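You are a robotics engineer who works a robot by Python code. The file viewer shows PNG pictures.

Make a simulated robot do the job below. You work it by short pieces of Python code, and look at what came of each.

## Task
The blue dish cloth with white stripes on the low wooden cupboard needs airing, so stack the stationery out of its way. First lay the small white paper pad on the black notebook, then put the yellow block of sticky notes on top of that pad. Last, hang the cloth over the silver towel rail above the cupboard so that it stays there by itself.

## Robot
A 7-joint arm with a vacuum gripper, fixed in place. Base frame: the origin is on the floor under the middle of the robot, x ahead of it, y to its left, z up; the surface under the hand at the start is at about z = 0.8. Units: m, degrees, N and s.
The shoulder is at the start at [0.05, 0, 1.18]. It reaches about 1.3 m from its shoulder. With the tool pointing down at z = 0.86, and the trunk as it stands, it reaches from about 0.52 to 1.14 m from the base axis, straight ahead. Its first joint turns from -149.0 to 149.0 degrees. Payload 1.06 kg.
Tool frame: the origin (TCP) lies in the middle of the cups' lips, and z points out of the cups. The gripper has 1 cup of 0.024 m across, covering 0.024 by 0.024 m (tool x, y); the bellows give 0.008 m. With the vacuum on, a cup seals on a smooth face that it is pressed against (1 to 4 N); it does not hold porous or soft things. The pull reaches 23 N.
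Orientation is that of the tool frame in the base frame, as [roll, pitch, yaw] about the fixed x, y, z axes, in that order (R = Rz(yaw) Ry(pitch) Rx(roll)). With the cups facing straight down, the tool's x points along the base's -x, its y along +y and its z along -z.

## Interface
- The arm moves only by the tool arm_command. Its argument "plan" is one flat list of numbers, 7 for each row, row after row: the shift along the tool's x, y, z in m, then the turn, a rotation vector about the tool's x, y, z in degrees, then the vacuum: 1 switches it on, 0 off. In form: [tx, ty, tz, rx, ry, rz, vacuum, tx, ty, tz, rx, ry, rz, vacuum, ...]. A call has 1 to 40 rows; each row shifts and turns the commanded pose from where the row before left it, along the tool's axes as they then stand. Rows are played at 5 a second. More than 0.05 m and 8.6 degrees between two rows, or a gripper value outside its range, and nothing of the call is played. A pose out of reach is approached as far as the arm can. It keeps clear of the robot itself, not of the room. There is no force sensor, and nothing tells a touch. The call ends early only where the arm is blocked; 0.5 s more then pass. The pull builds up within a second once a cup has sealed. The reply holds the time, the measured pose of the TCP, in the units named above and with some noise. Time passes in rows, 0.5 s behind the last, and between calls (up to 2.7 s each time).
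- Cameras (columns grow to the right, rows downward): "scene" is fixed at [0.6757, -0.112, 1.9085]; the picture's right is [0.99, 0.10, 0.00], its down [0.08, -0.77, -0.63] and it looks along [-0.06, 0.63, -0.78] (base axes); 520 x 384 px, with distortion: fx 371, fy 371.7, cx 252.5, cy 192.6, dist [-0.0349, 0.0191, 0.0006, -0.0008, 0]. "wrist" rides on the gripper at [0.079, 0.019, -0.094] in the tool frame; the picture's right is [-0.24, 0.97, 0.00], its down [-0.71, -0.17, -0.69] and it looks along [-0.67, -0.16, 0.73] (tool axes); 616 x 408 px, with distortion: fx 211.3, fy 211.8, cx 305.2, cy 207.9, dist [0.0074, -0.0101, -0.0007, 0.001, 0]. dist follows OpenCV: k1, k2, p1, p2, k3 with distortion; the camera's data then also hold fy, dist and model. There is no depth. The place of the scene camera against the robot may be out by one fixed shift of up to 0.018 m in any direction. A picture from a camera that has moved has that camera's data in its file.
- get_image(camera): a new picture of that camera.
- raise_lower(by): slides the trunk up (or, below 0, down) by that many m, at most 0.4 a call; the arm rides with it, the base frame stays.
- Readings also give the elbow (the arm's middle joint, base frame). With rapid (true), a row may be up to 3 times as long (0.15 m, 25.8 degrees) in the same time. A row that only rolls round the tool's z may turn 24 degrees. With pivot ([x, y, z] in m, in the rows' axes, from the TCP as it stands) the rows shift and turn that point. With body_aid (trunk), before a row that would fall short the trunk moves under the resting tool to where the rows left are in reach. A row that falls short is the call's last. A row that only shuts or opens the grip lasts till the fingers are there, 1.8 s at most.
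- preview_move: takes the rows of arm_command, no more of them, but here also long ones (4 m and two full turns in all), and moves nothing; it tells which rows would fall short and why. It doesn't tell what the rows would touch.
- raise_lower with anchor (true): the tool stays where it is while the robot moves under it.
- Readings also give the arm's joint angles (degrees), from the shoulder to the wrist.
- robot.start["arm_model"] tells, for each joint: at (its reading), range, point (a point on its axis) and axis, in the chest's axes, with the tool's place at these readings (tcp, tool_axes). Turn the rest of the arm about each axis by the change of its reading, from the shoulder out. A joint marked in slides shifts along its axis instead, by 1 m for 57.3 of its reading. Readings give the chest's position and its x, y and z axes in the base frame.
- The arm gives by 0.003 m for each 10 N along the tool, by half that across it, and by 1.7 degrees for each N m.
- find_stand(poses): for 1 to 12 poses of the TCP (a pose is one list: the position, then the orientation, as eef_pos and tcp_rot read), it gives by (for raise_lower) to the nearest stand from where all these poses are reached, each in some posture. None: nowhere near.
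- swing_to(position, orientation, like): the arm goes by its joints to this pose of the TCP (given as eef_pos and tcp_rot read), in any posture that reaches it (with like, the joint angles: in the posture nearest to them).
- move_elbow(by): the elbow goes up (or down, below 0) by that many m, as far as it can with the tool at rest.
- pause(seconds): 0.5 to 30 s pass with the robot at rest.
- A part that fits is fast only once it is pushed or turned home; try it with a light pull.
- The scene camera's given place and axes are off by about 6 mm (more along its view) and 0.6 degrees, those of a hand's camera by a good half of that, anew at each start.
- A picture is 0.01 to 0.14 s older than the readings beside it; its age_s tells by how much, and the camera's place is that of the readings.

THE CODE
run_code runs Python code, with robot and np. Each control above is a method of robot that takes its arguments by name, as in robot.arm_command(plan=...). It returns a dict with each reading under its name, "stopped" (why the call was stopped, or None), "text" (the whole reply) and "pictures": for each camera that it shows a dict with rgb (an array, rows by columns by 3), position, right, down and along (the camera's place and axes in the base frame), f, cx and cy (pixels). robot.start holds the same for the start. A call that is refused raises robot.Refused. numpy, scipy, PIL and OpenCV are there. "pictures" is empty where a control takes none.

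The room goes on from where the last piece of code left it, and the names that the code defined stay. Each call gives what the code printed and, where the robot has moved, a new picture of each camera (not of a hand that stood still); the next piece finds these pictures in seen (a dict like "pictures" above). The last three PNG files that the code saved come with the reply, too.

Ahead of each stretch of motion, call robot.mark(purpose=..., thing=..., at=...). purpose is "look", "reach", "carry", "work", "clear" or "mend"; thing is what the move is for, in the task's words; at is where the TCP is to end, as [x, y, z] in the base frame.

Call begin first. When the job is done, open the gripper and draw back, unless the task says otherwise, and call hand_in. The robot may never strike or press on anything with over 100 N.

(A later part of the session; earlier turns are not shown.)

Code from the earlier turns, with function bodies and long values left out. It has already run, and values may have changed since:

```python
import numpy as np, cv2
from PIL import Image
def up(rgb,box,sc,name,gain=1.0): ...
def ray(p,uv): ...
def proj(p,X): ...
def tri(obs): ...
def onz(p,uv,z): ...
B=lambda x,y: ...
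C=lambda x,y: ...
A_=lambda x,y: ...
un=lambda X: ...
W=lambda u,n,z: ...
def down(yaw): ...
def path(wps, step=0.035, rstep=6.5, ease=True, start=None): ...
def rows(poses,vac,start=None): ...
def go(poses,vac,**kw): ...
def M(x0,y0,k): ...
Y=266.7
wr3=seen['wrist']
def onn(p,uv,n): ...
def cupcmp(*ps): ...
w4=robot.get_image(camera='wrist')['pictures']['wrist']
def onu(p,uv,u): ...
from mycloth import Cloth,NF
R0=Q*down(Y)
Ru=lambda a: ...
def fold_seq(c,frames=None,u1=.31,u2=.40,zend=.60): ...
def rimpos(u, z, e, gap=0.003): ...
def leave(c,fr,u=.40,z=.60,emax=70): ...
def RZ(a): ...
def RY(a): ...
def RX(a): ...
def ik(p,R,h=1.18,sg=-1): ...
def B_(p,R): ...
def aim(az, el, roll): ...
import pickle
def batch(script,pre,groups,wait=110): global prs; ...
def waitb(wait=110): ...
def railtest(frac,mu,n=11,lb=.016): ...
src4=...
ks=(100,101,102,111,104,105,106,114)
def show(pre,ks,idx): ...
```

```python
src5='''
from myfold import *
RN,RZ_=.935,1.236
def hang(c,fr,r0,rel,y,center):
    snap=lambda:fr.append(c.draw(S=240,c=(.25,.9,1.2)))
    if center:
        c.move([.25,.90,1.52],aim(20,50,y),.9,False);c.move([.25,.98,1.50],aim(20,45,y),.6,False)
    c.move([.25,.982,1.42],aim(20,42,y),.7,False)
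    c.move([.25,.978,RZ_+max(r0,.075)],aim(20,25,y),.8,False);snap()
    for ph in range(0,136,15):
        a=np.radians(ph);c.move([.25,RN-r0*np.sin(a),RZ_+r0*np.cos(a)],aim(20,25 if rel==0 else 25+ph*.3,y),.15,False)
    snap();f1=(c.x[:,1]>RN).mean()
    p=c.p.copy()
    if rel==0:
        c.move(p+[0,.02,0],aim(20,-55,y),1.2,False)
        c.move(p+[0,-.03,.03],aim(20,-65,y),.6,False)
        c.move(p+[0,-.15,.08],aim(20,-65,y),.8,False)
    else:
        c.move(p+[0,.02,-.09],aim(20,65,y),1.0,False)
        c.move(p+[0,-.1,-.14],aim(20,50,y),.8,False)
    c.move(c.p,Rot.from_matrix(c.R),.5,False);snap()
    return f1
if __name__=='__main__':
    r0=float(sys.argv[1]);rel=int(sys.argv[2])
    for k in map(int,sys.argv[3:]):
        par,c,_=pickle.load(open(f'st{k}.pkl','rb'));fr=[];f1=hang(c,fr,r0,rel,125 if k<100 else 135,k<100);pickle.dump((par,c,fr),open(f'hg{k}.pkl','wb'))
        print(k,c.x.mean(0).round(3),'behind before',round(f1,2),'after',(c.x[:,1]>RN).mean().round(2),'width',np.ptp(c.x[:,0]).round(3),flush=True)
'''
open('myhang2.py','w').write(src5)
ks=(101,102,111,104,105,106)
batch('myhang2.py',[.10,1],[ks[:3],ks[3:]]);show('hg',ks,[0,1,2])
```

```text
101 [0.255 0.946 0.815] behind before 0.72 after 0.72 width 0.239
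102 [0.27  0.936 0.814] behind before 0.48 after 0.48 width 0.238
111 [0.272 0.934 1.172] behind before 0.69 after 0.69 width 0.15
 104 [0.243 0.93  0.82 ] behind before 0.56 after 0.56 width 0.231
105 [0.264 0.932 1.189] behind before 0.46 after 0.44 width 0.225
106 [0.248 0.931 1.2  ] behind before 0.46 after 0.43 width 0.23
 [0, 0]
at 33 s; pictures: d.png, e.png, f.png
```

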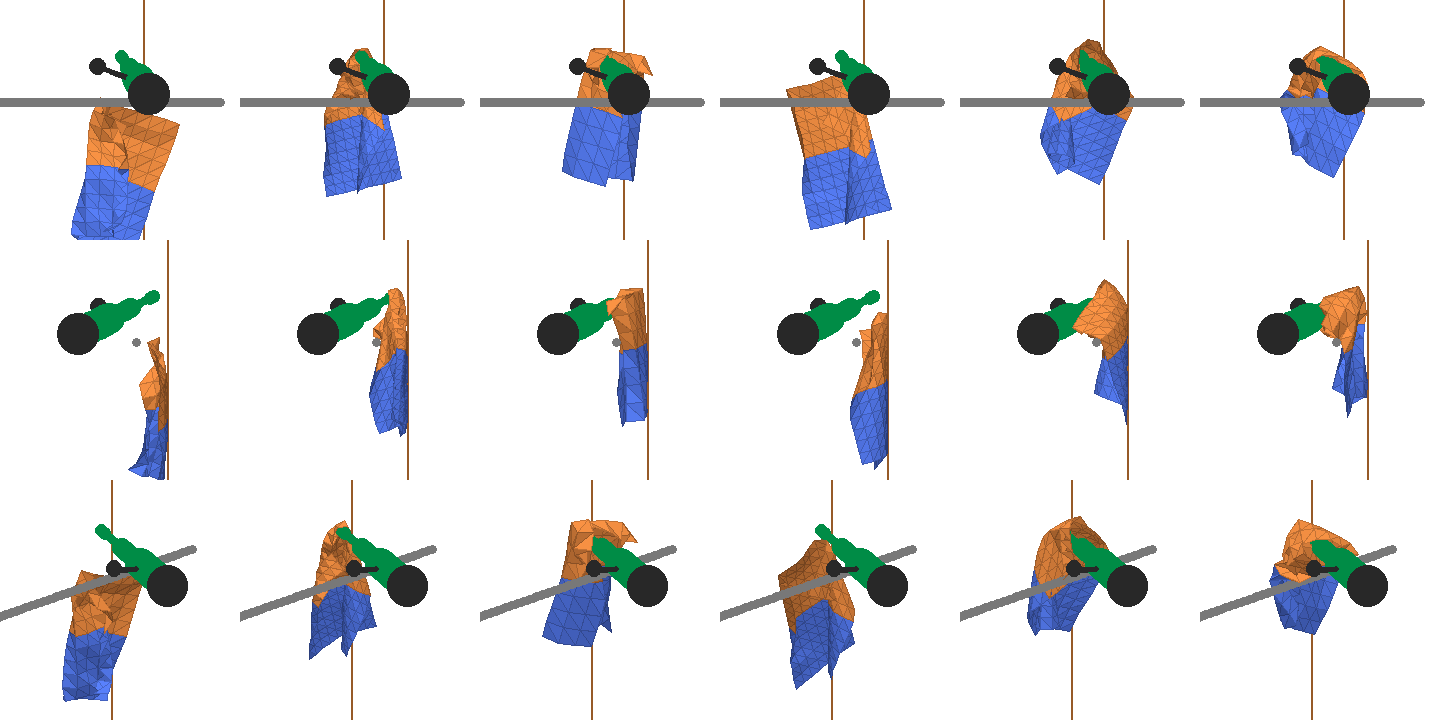

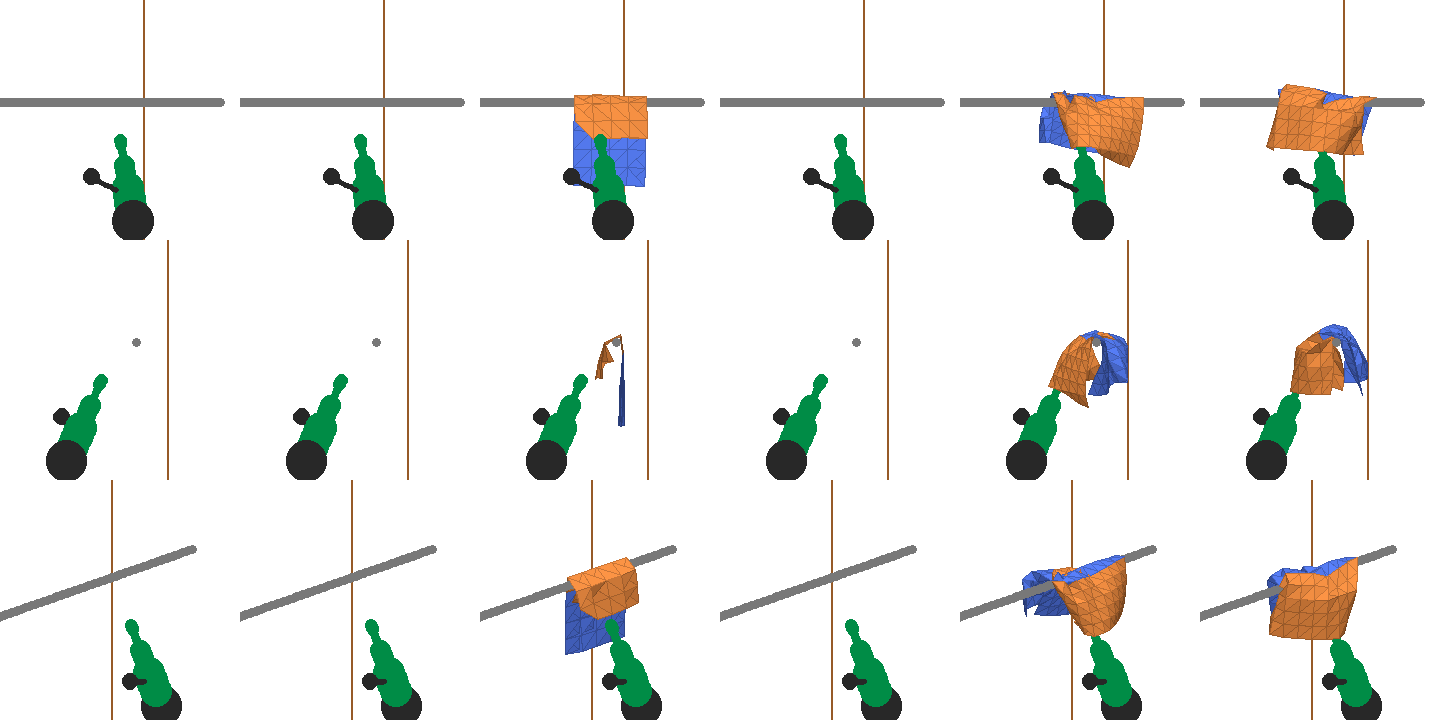

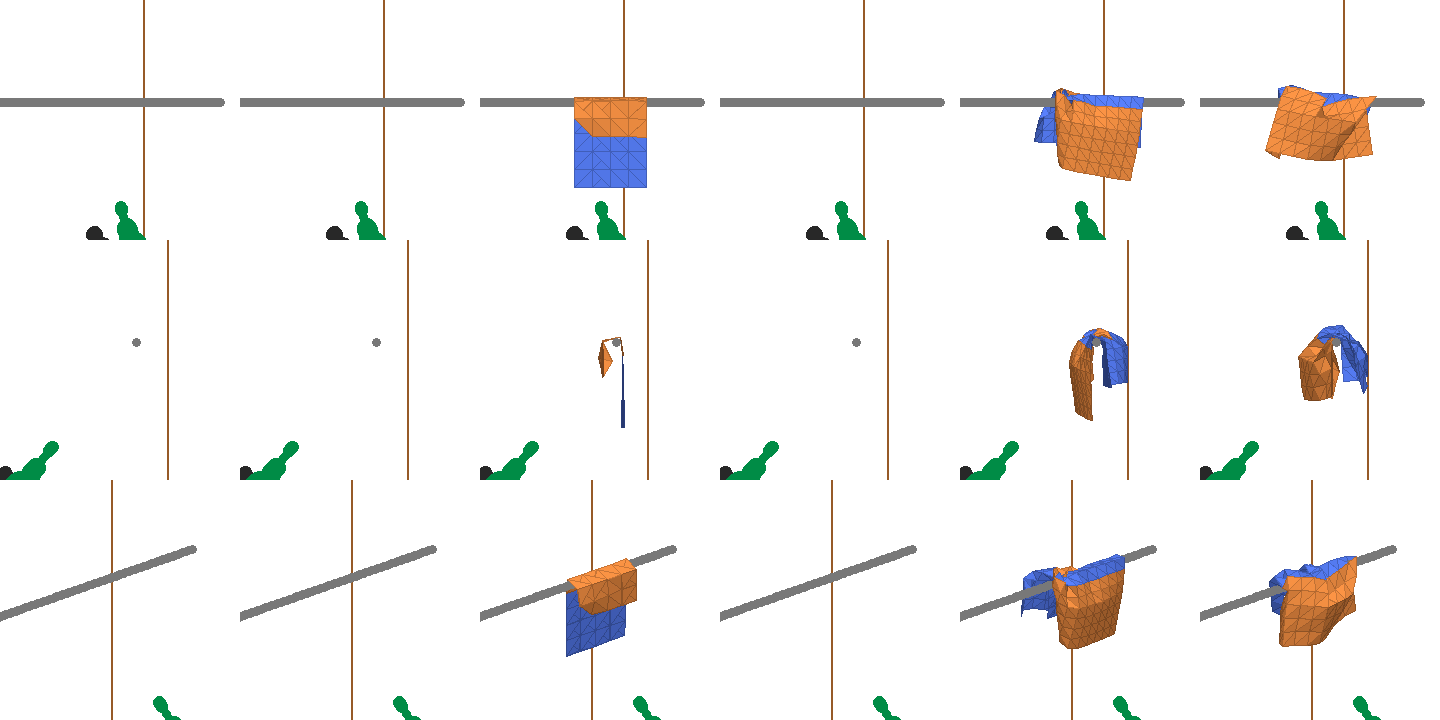

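```python
src5='''
from myfold import *
RN,RZ_=.935,1.236
def hang(c,fr,r0,el,y,center):
    snap=lambda:fr.append(c.draw(S=240,c=(.25,.9,1.2)))
    if center:
        c.move([.25,.90,1.52],aim(15,55,y),.9,False);c.move([.25,.98,1.50],aim(15,el,y),.6,False)
    e=np.radians(el);h=.047/np.cos(e)+(.982-RN)*np.tan(e)
    c.move([.25,.982,1.44],aim(15,el,y),.6,False)
    c.move([.25,.982,RZ_+h],aim(15,el,y),.6,False);snap()
    ph0=np.degrees(np.arcsin(min(1,.047/r0))-(np.pi/2-e))
    for i,ph in enumerate(np.linspace(ph0,135,10)):
        a=np.radians(ph);c.move([.25,RN-r0*np.sin(a),RZ_+r0*np.cos(a)],aim(15,el+(65-el)*i/9,y),.5 if i==0 else .15,False)
    snap();f1=(c.x[:,1]>RN).mean()
    p=c.p.copy()
    c.move(p+[0,.005,-.11],aim(20,65,y),1.1,False)
    c.move(p+[0,-.1,-.17],aim(20,50,y),.8,False)
    c.move(c.p,Rot.from_matrix(c.R),.5,False);snap()
    return f1
if __name__=='__main__':
    r0=float(sys.argv[1]);el=float(sys.argv[2])
    for k in map(int,sys.argv[3:]):
        par,c,_=pickle.load(open(f'st{k}.pkl','rb'));fr=[];f1=hang(c,fr,r0,el,125 if k<100 else 135,k<100);pickle.dump((par,c,fr),open(f'hg{k}.pkl','wb'))
        print(k,c.x.mean(0).round(3),'behind before',round(f1,2),'after',(c.x[:,1]>RN).mean().round(2),'width',np.ptp(c.x[:,0]).round(3),flush=True)
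'''
open('myhang2.py','w').write(src5)
ks=tuple(range(8))
batch('myhang2.py',[.075,40],[ks[:4],ks[4:]]);show('hg',ks,[0,1,2])
```

```text
0 [0.25  0.78  0.928] behind before 0.26 after 0.0 width 0.179
1 [0.245 0.781 0.916] behind before 0.28 after 0.0 width 0.215
2 [0.256 0.77  0.937] behind before 0.22 after 0.0 width 0.119
3 [0.256 0.768 0.937] behind before 0.28 after 0.0 width 0.125
 4 [0.253 0.935 1.181] behind before 0.4 after 0.43 width 0.154
5 [0.181 0.785 0.812] behind before 0.33 after 0.0 width 0.276
6 [0.244 0.777 0.933] behind before 0.39 after 0.0 width 0.157
7 [0.259 0.771 0.93 ] behind before 0.33 after 0.0 width 0.166
 [0, 0]
at 33 s; pictures: d.png, e.png, f.png
```

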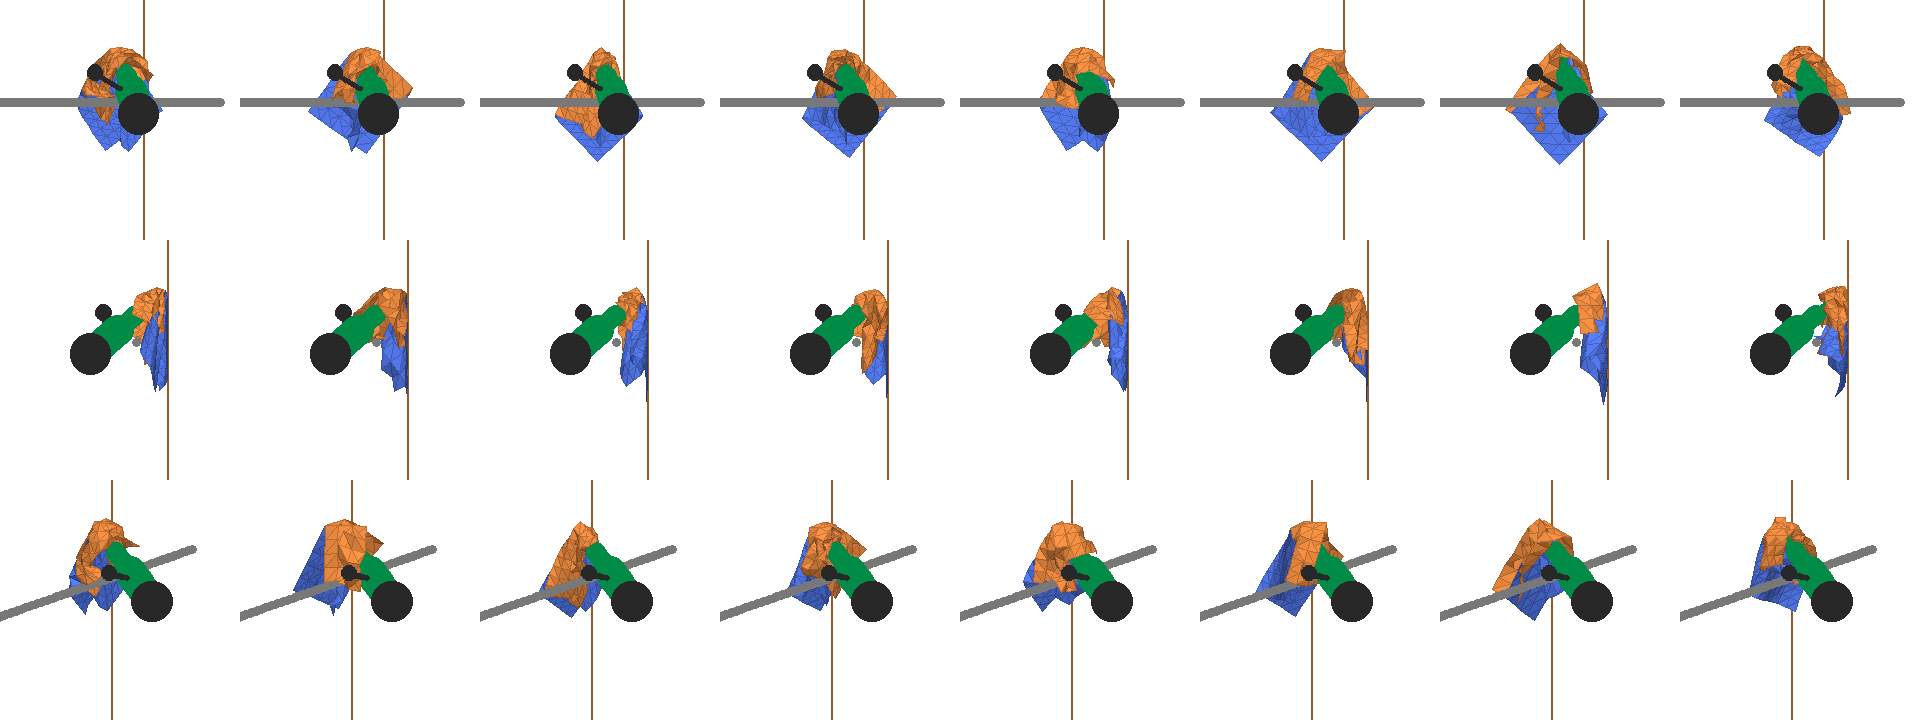

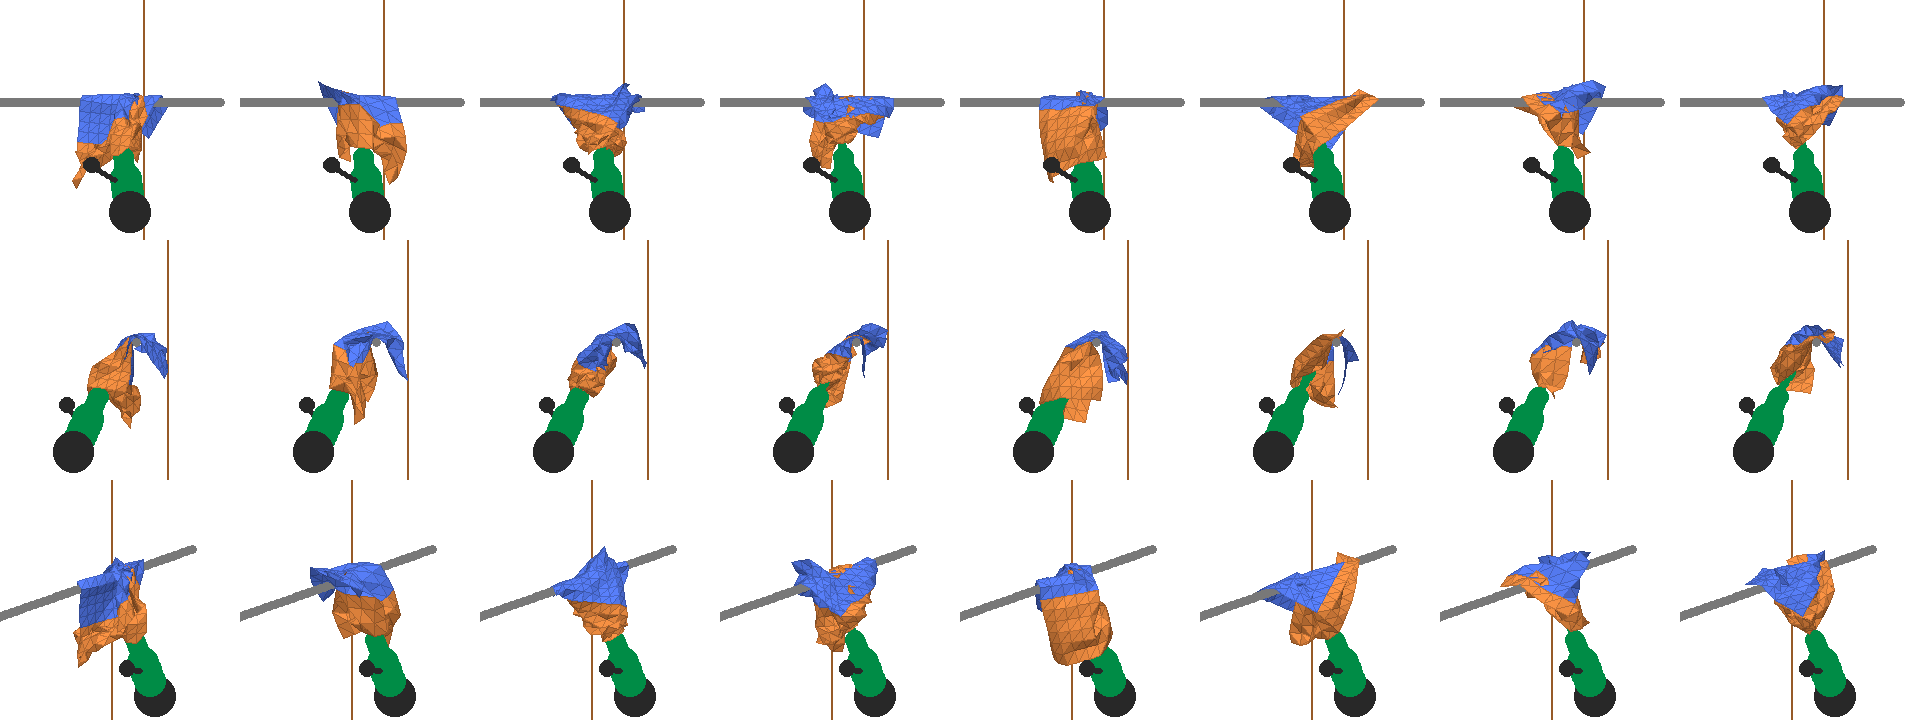

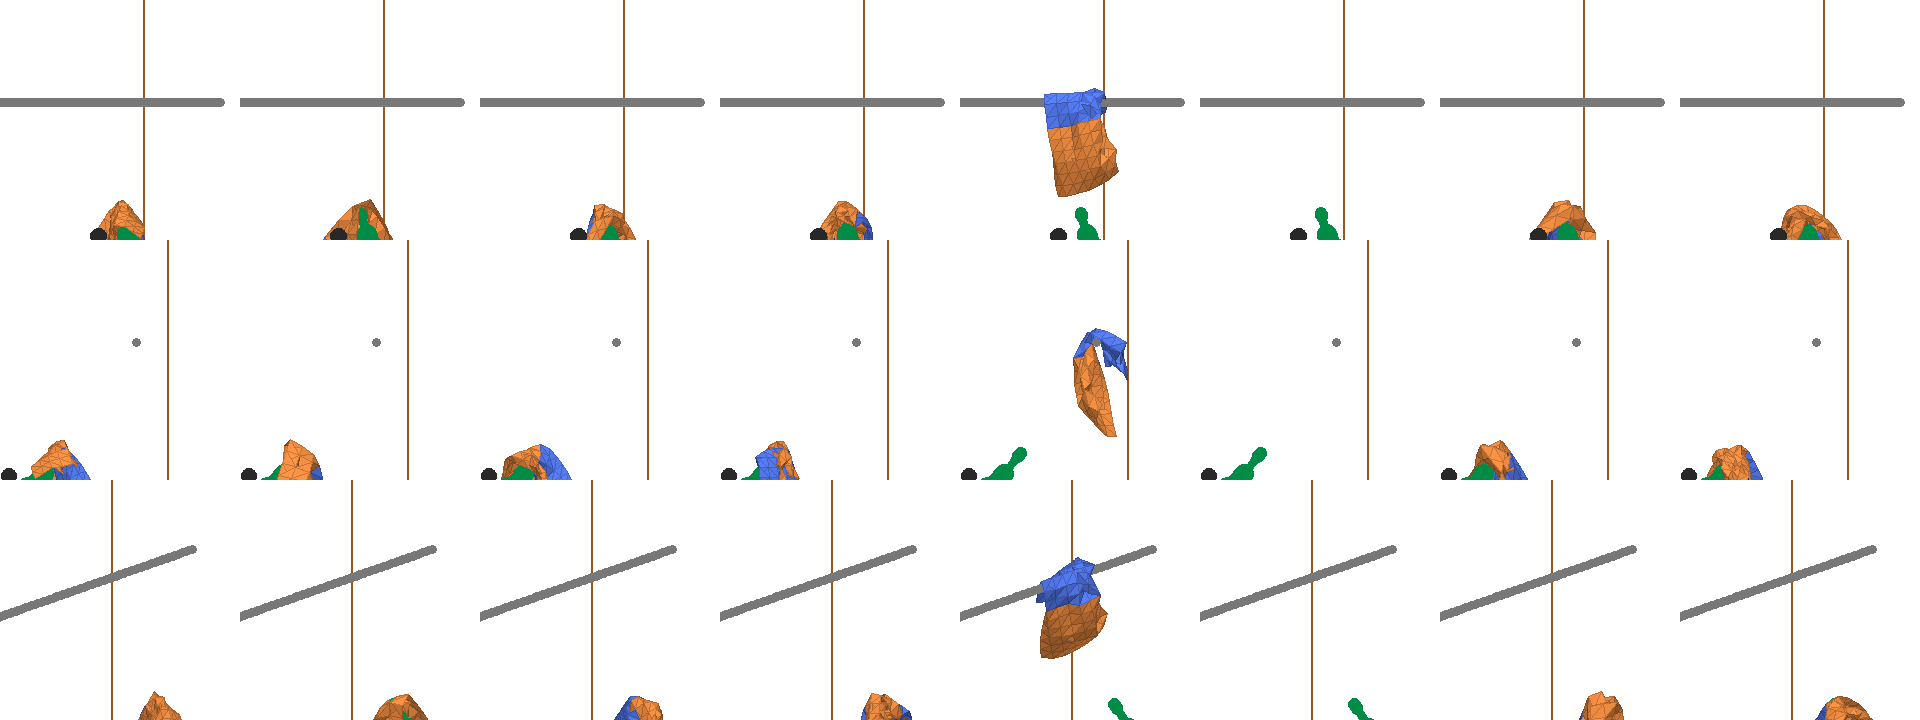

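```python
src5=src5.replace("ph0=np.degrees(np.arcsin(min(1,.047/r0))-(np.pi/2-e))","ph0=np.degrees(np.arcsin(min(1,.035/r0))-(np.pi/2-e))")
open('myhang2.py','w').write(src5)
ks=tuple(range(8))
batch('myhang2.py',[.04,40],[ks[:4],ks[4:]]);show('hg',ks,[1,2])
```

```text
0 [0.247 0.932 1.183] behind before 0.42 after 0.42 width 0.202
1 [0.232 0.931 1.184] behind before 0.39 after 0.39 width 0.202
2 [0.254 0.934 0.812] behind before 0.61 after 0.57 width 0.208
3 [0.252 0.937 1.204] behind before 0.54 after 0.56 width 0.232
 4 [0.252 0.933 1.21 ] behind before 0.47 after 0.47 width 0.143
5 [0.246 0.935 1.208] behind before 0.6 after 0.57 width 0.229
6 [0.256 0.948 1.161] behind before 0.64 after 0.73 width 0.173
7 [0.259 0.934 1.215] behind before 0.6 after 0.6 width 0.207
 [0, 0]
at 33 s; pictures: d.png, e.png
```

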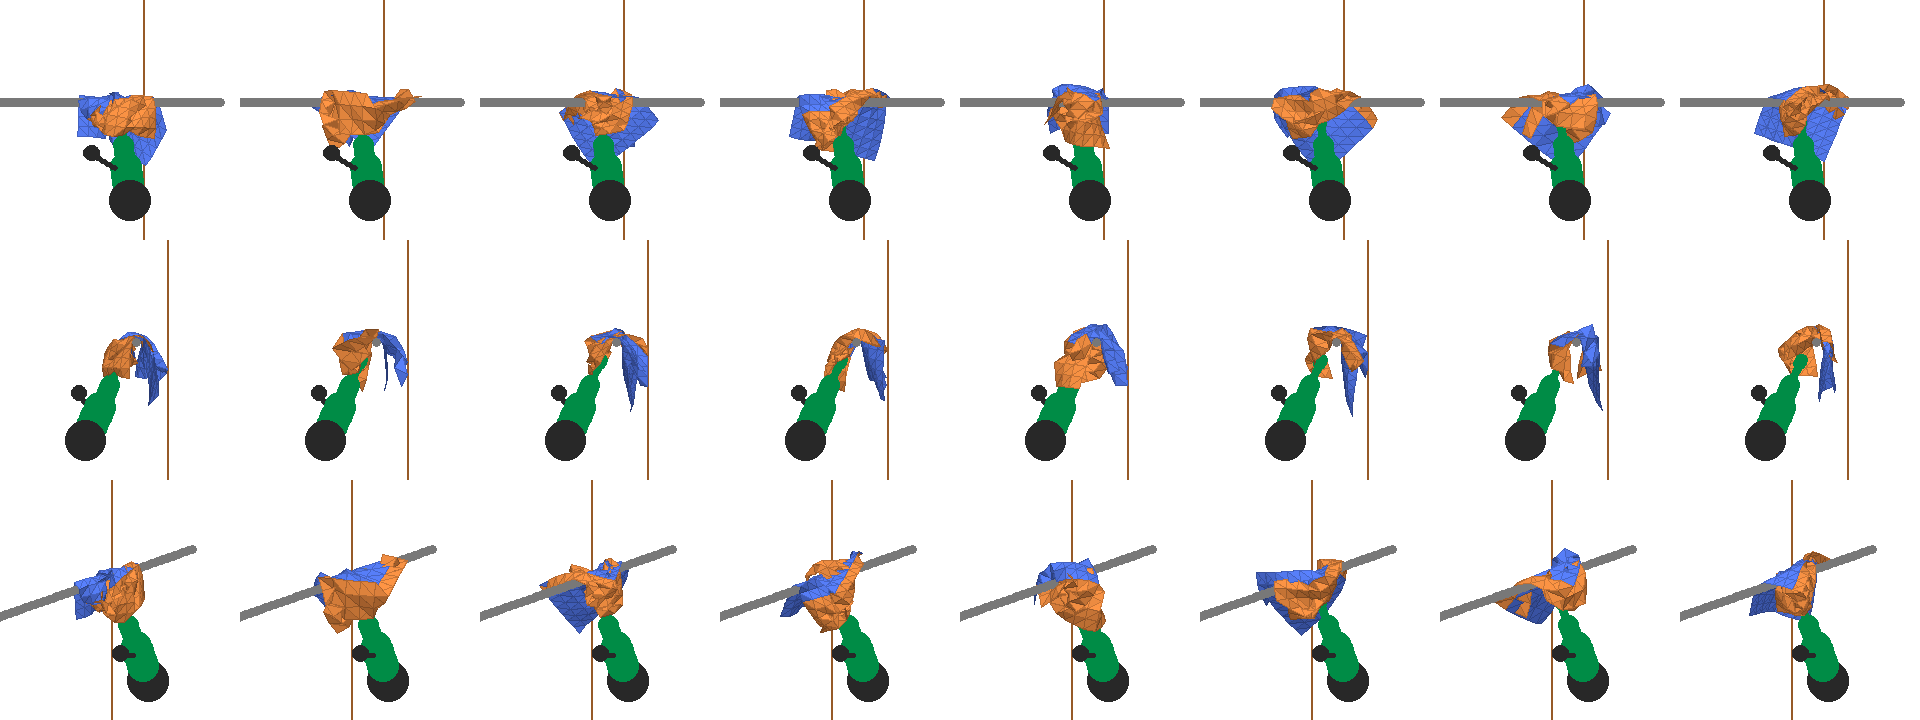

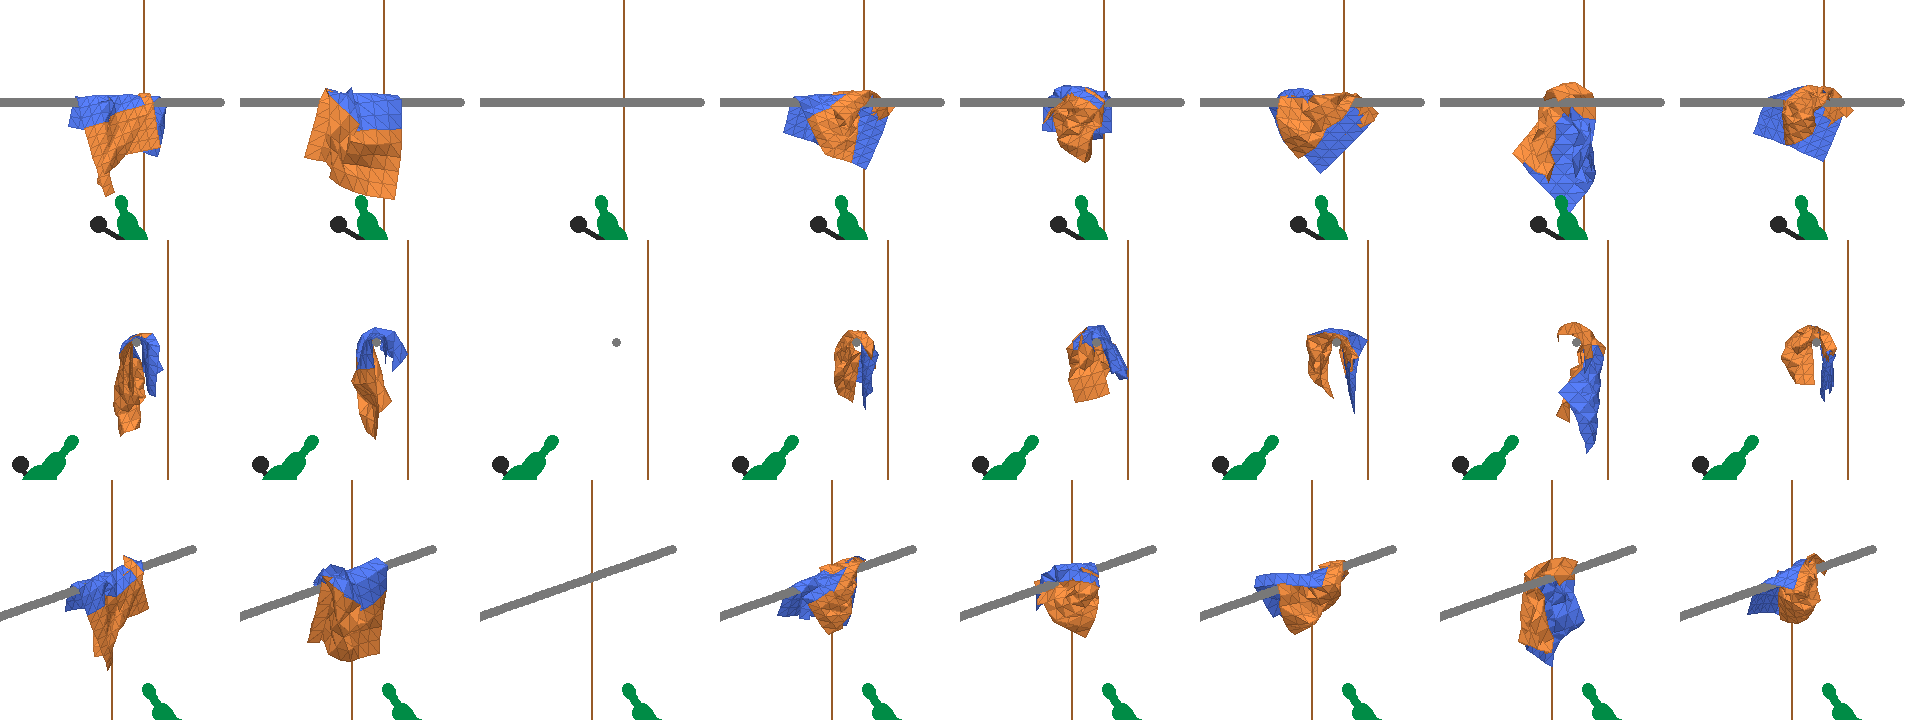

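```python
ks=(200,201,202,211,204,205,206,214)
batch('myfold2.py',[0,.115],[ks[:4],ks[4:]],wait=118)
```

```text
200 {'n': 15, 'lb': 0.016, 'mu': 0.6, 'mut': 0.4, 'seed': 200, 'damp': 1.0} 0.107 [0.251 0.965 1.459] 1.316
201 {'n': 11, 'lb': 0.016, 'mu': 0.6, 'mut': 0.7, 'seed': 201, 'damp': 1.0} 0.12 [0.247 0.966 1.484] 1.333
202 {'n': 15, 'lb': 0.012, 'mu': 0.4, 'mut': 0.4, 'seed': 202, 'damp': 1.0} 0.107 [0.253 0.964 1.454] 1.314
211 {'n': 9, 'lb': 0.012, 'mu': 0.6, 'mut': 0.4, 'seed': 211, 'damp': 3.0} 0.112 [0.253 0.959 1.461] 1.323
 204 {'n': 13, 'lb': 0.02, 'mu': 0.6, 'mut': 0.7, 'seed': 204, 'damp': 3.0} 0.125 [0.252 0.966 1.472] 1.33
205 {'n': 13, 'lb': 0.02, 'mu': 0.4, 'mut': 0.7, 'seed': 205, 'damp': 1.0} 0.125 [0.25  0.961 1.468] 1.331
206 {'n': 11, 'lb': 0.016, 'mu': 0.6, 'mut': 0.4, 'seed': 206, 'damp': 3.0} 0.12 [0.25  0.966 1.467] 1.329
214 {'n': 9, 'lb': 0.02, 'mu': 0.6, 'mut': 0.4, 'seed': 214, 'damp': 1.0} 0.112 [0.245 0.954 1.468] 1.335
 [0, 0]
at 33 s; pictures: none, as the robot has not moved
```

```python
batch('myhang2.py',[.06,45],[ks[:4],ks[4:]]);show('hg',ks,[0,1,2])
```

```text
200 [0.175 0.915 0.817] behind before 0.71 after 0.36 width 0.208
201 [0.255 0.935 1.18 ] behind before 0.51 after 0.58 width 0.234
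202 [0.253 0.936 1.192] behind before 0.6 after 0.55 width 0.177
211 [0.261 0.932 1.19 ] behind before 0.6 after 0.51 width 0.188
 204 [0.249 0.932 1.187] behind before 0.49 after 0.41 width 0.275
205 [0.293 0.802 0.817] behind before 0.55 after 0.0 width 0.24
206 [0.261 0.934 1.192] behind before 0.6 after 0.55 width 0.213
214 [0.248 0.899 1.173] behind before 0.42 after 0.22 width 0.235
 [0, 0]
at 33 s; pictures: d.png, e.png, f.png
```

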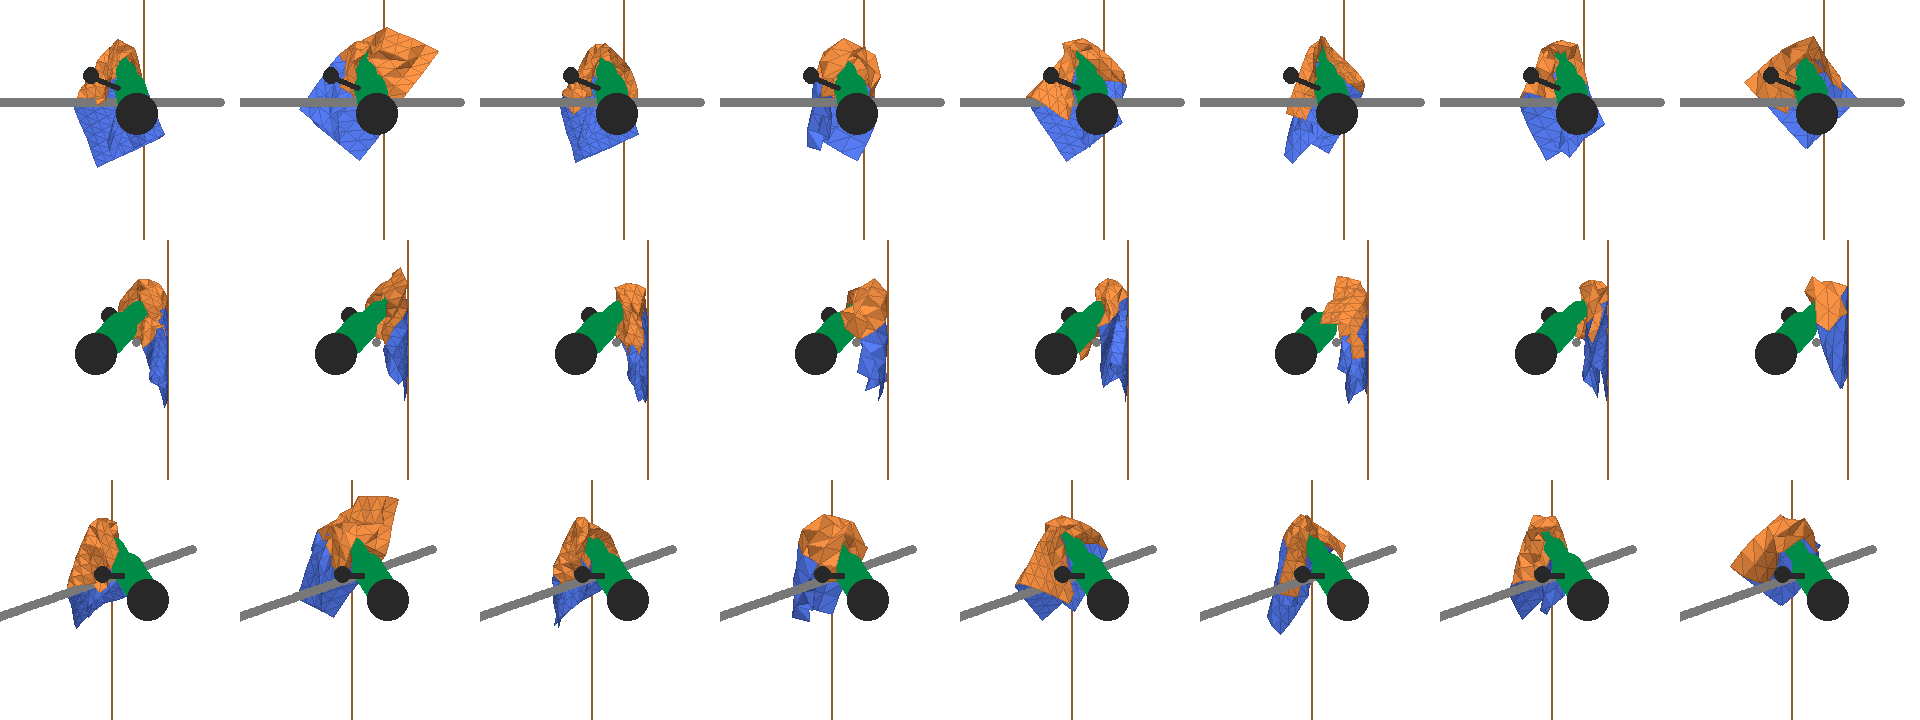

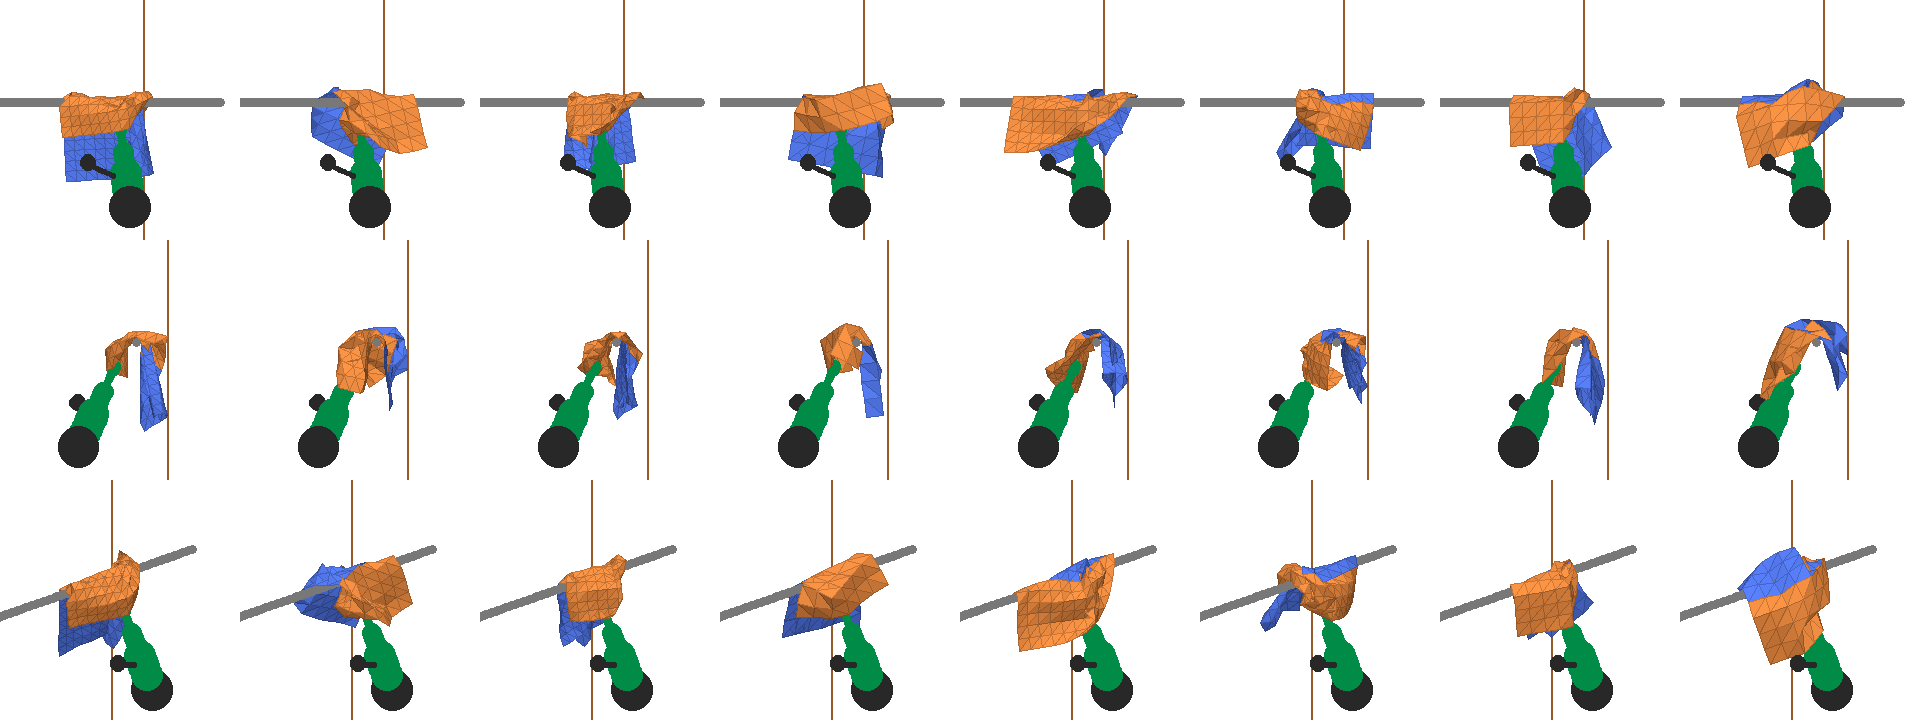

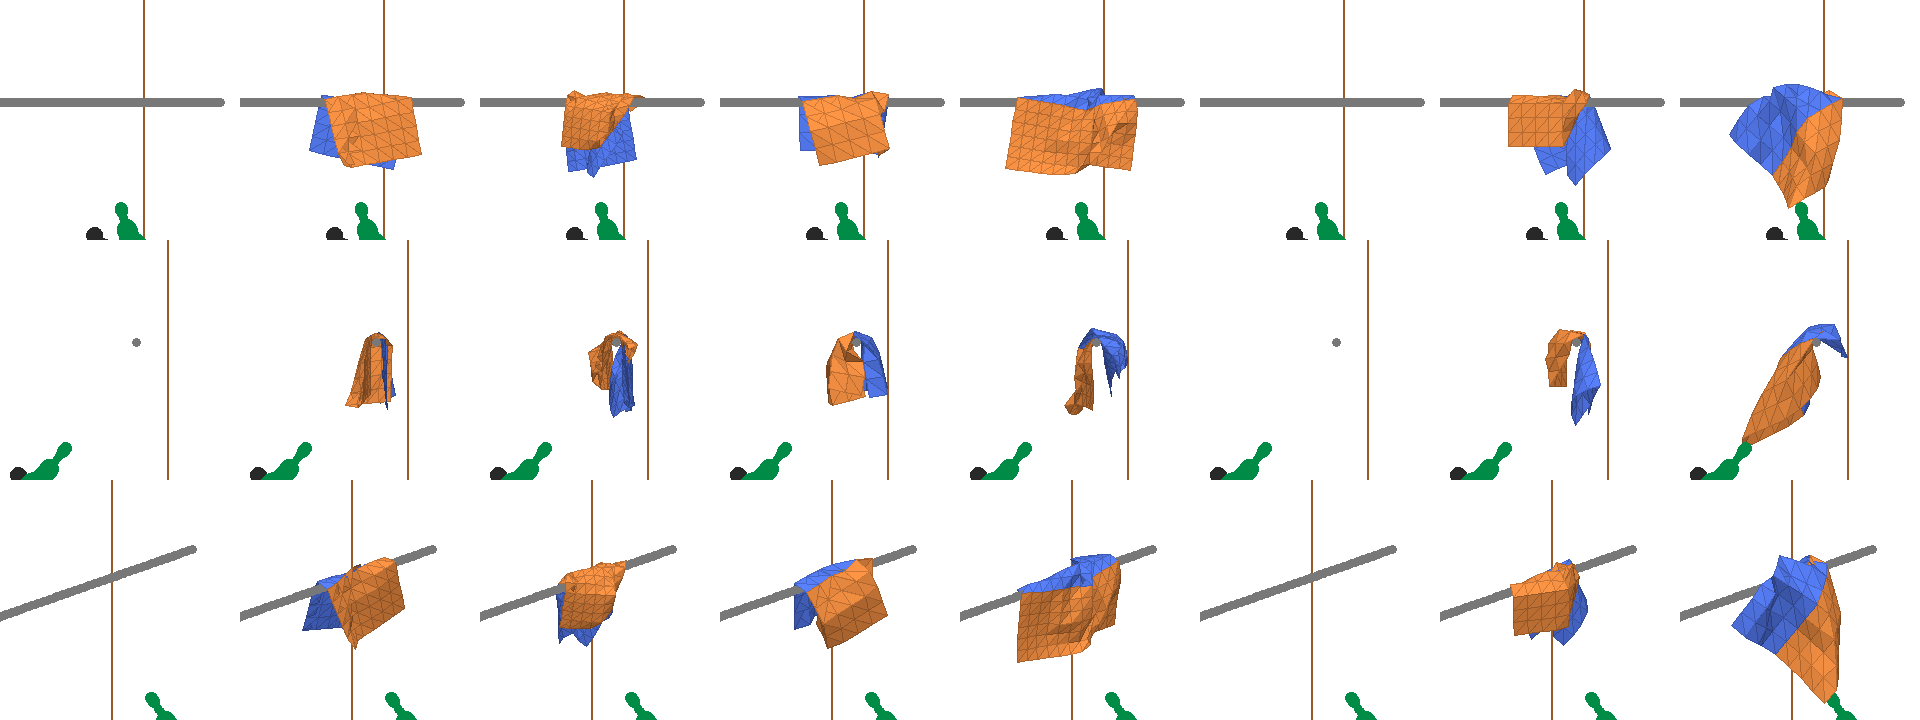

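```python
robot.mark(purpose='reach',thing='blue dish cloth',at=list(W(.275,.684,.798)))
p=[(W(.275,.652,.7975),down(Y))]*4+[(W(.275,n,z),down(Y+dy)) for n,z,dy in ((.652,.802,0),(.652,.809,0),(.656,.818,-4),(.668,.825,-12))]
r=go(p,1)
```

```text
t 35.5 stopped None pos [0.6686, 0.2771, 0.8247] err [ 0.0018 -0.0008 -0.0003] rot err 0.1 q [-24.1, 76.5, 5.6, 6.8, 0.0, -76.5, -50.6]
at 36 s; pictures: scene, wrist
```

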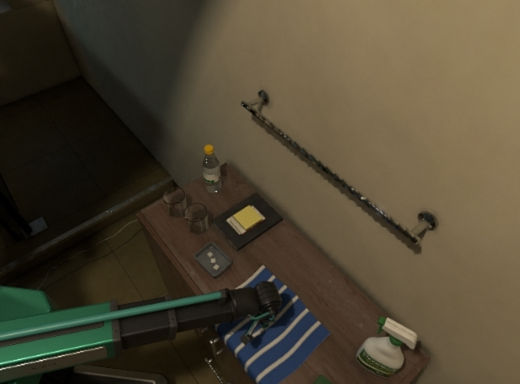

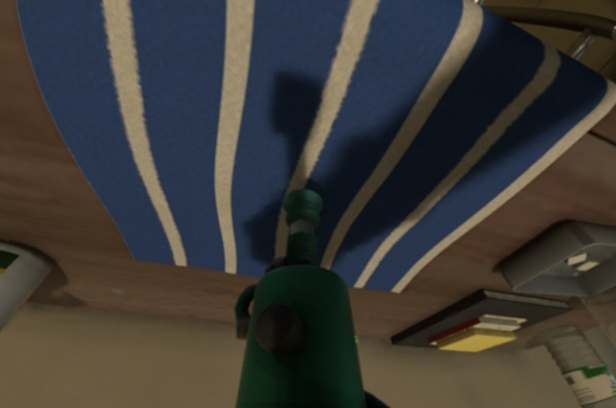

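```python
w6=seen['wrist']
pts_=[un(onz(w6,uv,.801)) for uv in [(134,259),(401,293),(278,278),(20,30),(60,140),(500,214),(570,152)]]
for x in pts_: print(x)
nrear=pts_[2][1]; npin=float(nrear-.122); print(npin)
assert .67<npin<.71
Y2=135
p=[(W(.275,.680,.825),down(Y-20))]+[(W(.275,.680,.825),down(Y-20-23.5*i)) for i in (1,2,3,4)]
p+=[(W(.275,(npin+.68)/2,.818),down(Y2+9.5)),(W(.275,npin,.811),down(Y2+1.5))]+[(W(.275,npin,z),down(Y2)) for z in (.805,.800,.797,.797)]
r=go(p,0)
w7=robot.get_image(camera='wrist')['pictures']['wrist']
cupcmp(wr3,w4,w7)
```

```text
[0.4133 0.8107 0.801 ]
[0.1156 0.8018 0.801 ]
[0.2682 0.8076 0.801 ]
[0.4209 0.6276 0.801 ]
[0.4246 0.6837 0.801 ]
[0.1194 0.6603 0.801 ]
[0.1239 0.6052 0.801 ]
0.6856
t 38.0 stopped None pos [0.6786, 0.2902, 0.7961] err [-0.0006 -0.0001 -0.0009] rot err 0.36 q [-24.9, 74.6, 6.3, 7.3, -0.2, -74.9, 69.8]
at 38 s; pictures: scene, wrist, cup.png
```

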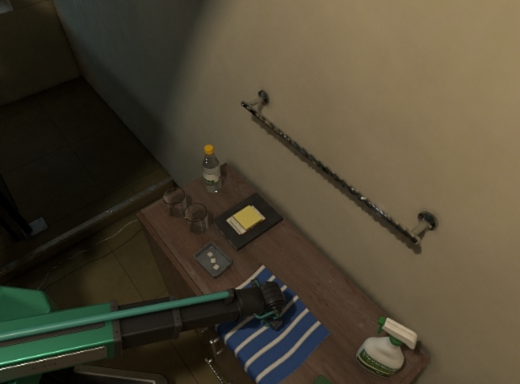

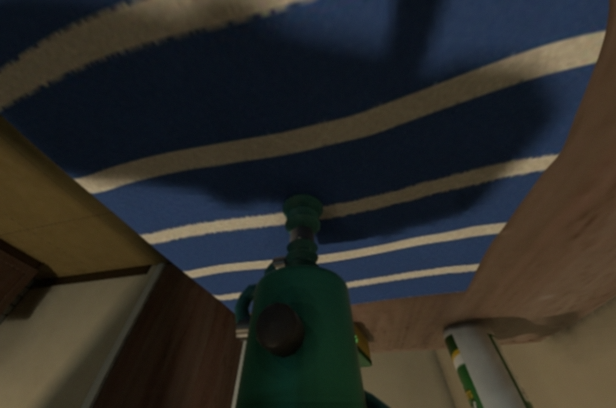

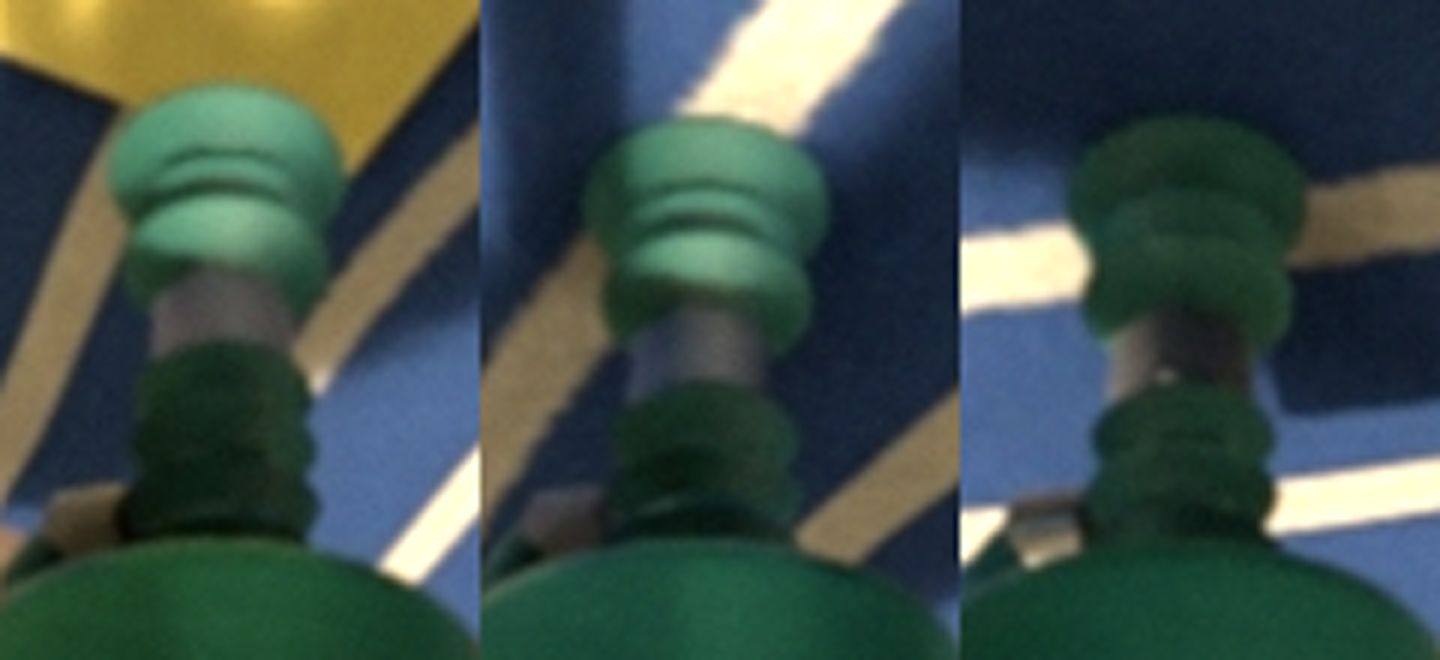

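```python
up(w7['rgb'],(330,280,420,390),8,'a.png',2.5)
print([un(onz(w7,uv,.801)) for uv in [(356,322),(362,324),(367,342)]])
robot.mark(purpose='work',thing='blue dish cloth',at=list(W(.32,.576,.796)))
p=[(W(u,n,.797),down(Y2)) for u,n in ((.281,.688),(.292,.690),(.304,.689),(.314,.683),(.319,.673),(.320,.660),(.320,.647),(.320,.635),(.320,.627))]
r=go(p,0)
def look(box=(170,240,350,384),k=7,g=1.9):
    global wl,sl
    wl=robot.get_image(camera='wrist')['pictures']['wrist'];sl=robot.get_image(camera='scene')['pictures']['scene']
    up(sl['rgb'],box,k,'b.png',g)
look();cupcmp(wr3,w7,wl)
```

```text
[array([0.4693, 0.6988, 0.801 ]), array([0.4776, 0.7053, 0.801 ]), array([0.5535, 0.7081, 0.801 ])]
t 40.1 stopped None pos [0.67, 0.2164, 0.7973] err [ 0.0004 -0.0007  0.0003] rot err 0.36 q [-19.3, 73.9, 5.4, 6.4, -0.2, -74.1, 64.2]
at 40 s; pictures: scene, wrist, a.png, b.png, cup.png
```

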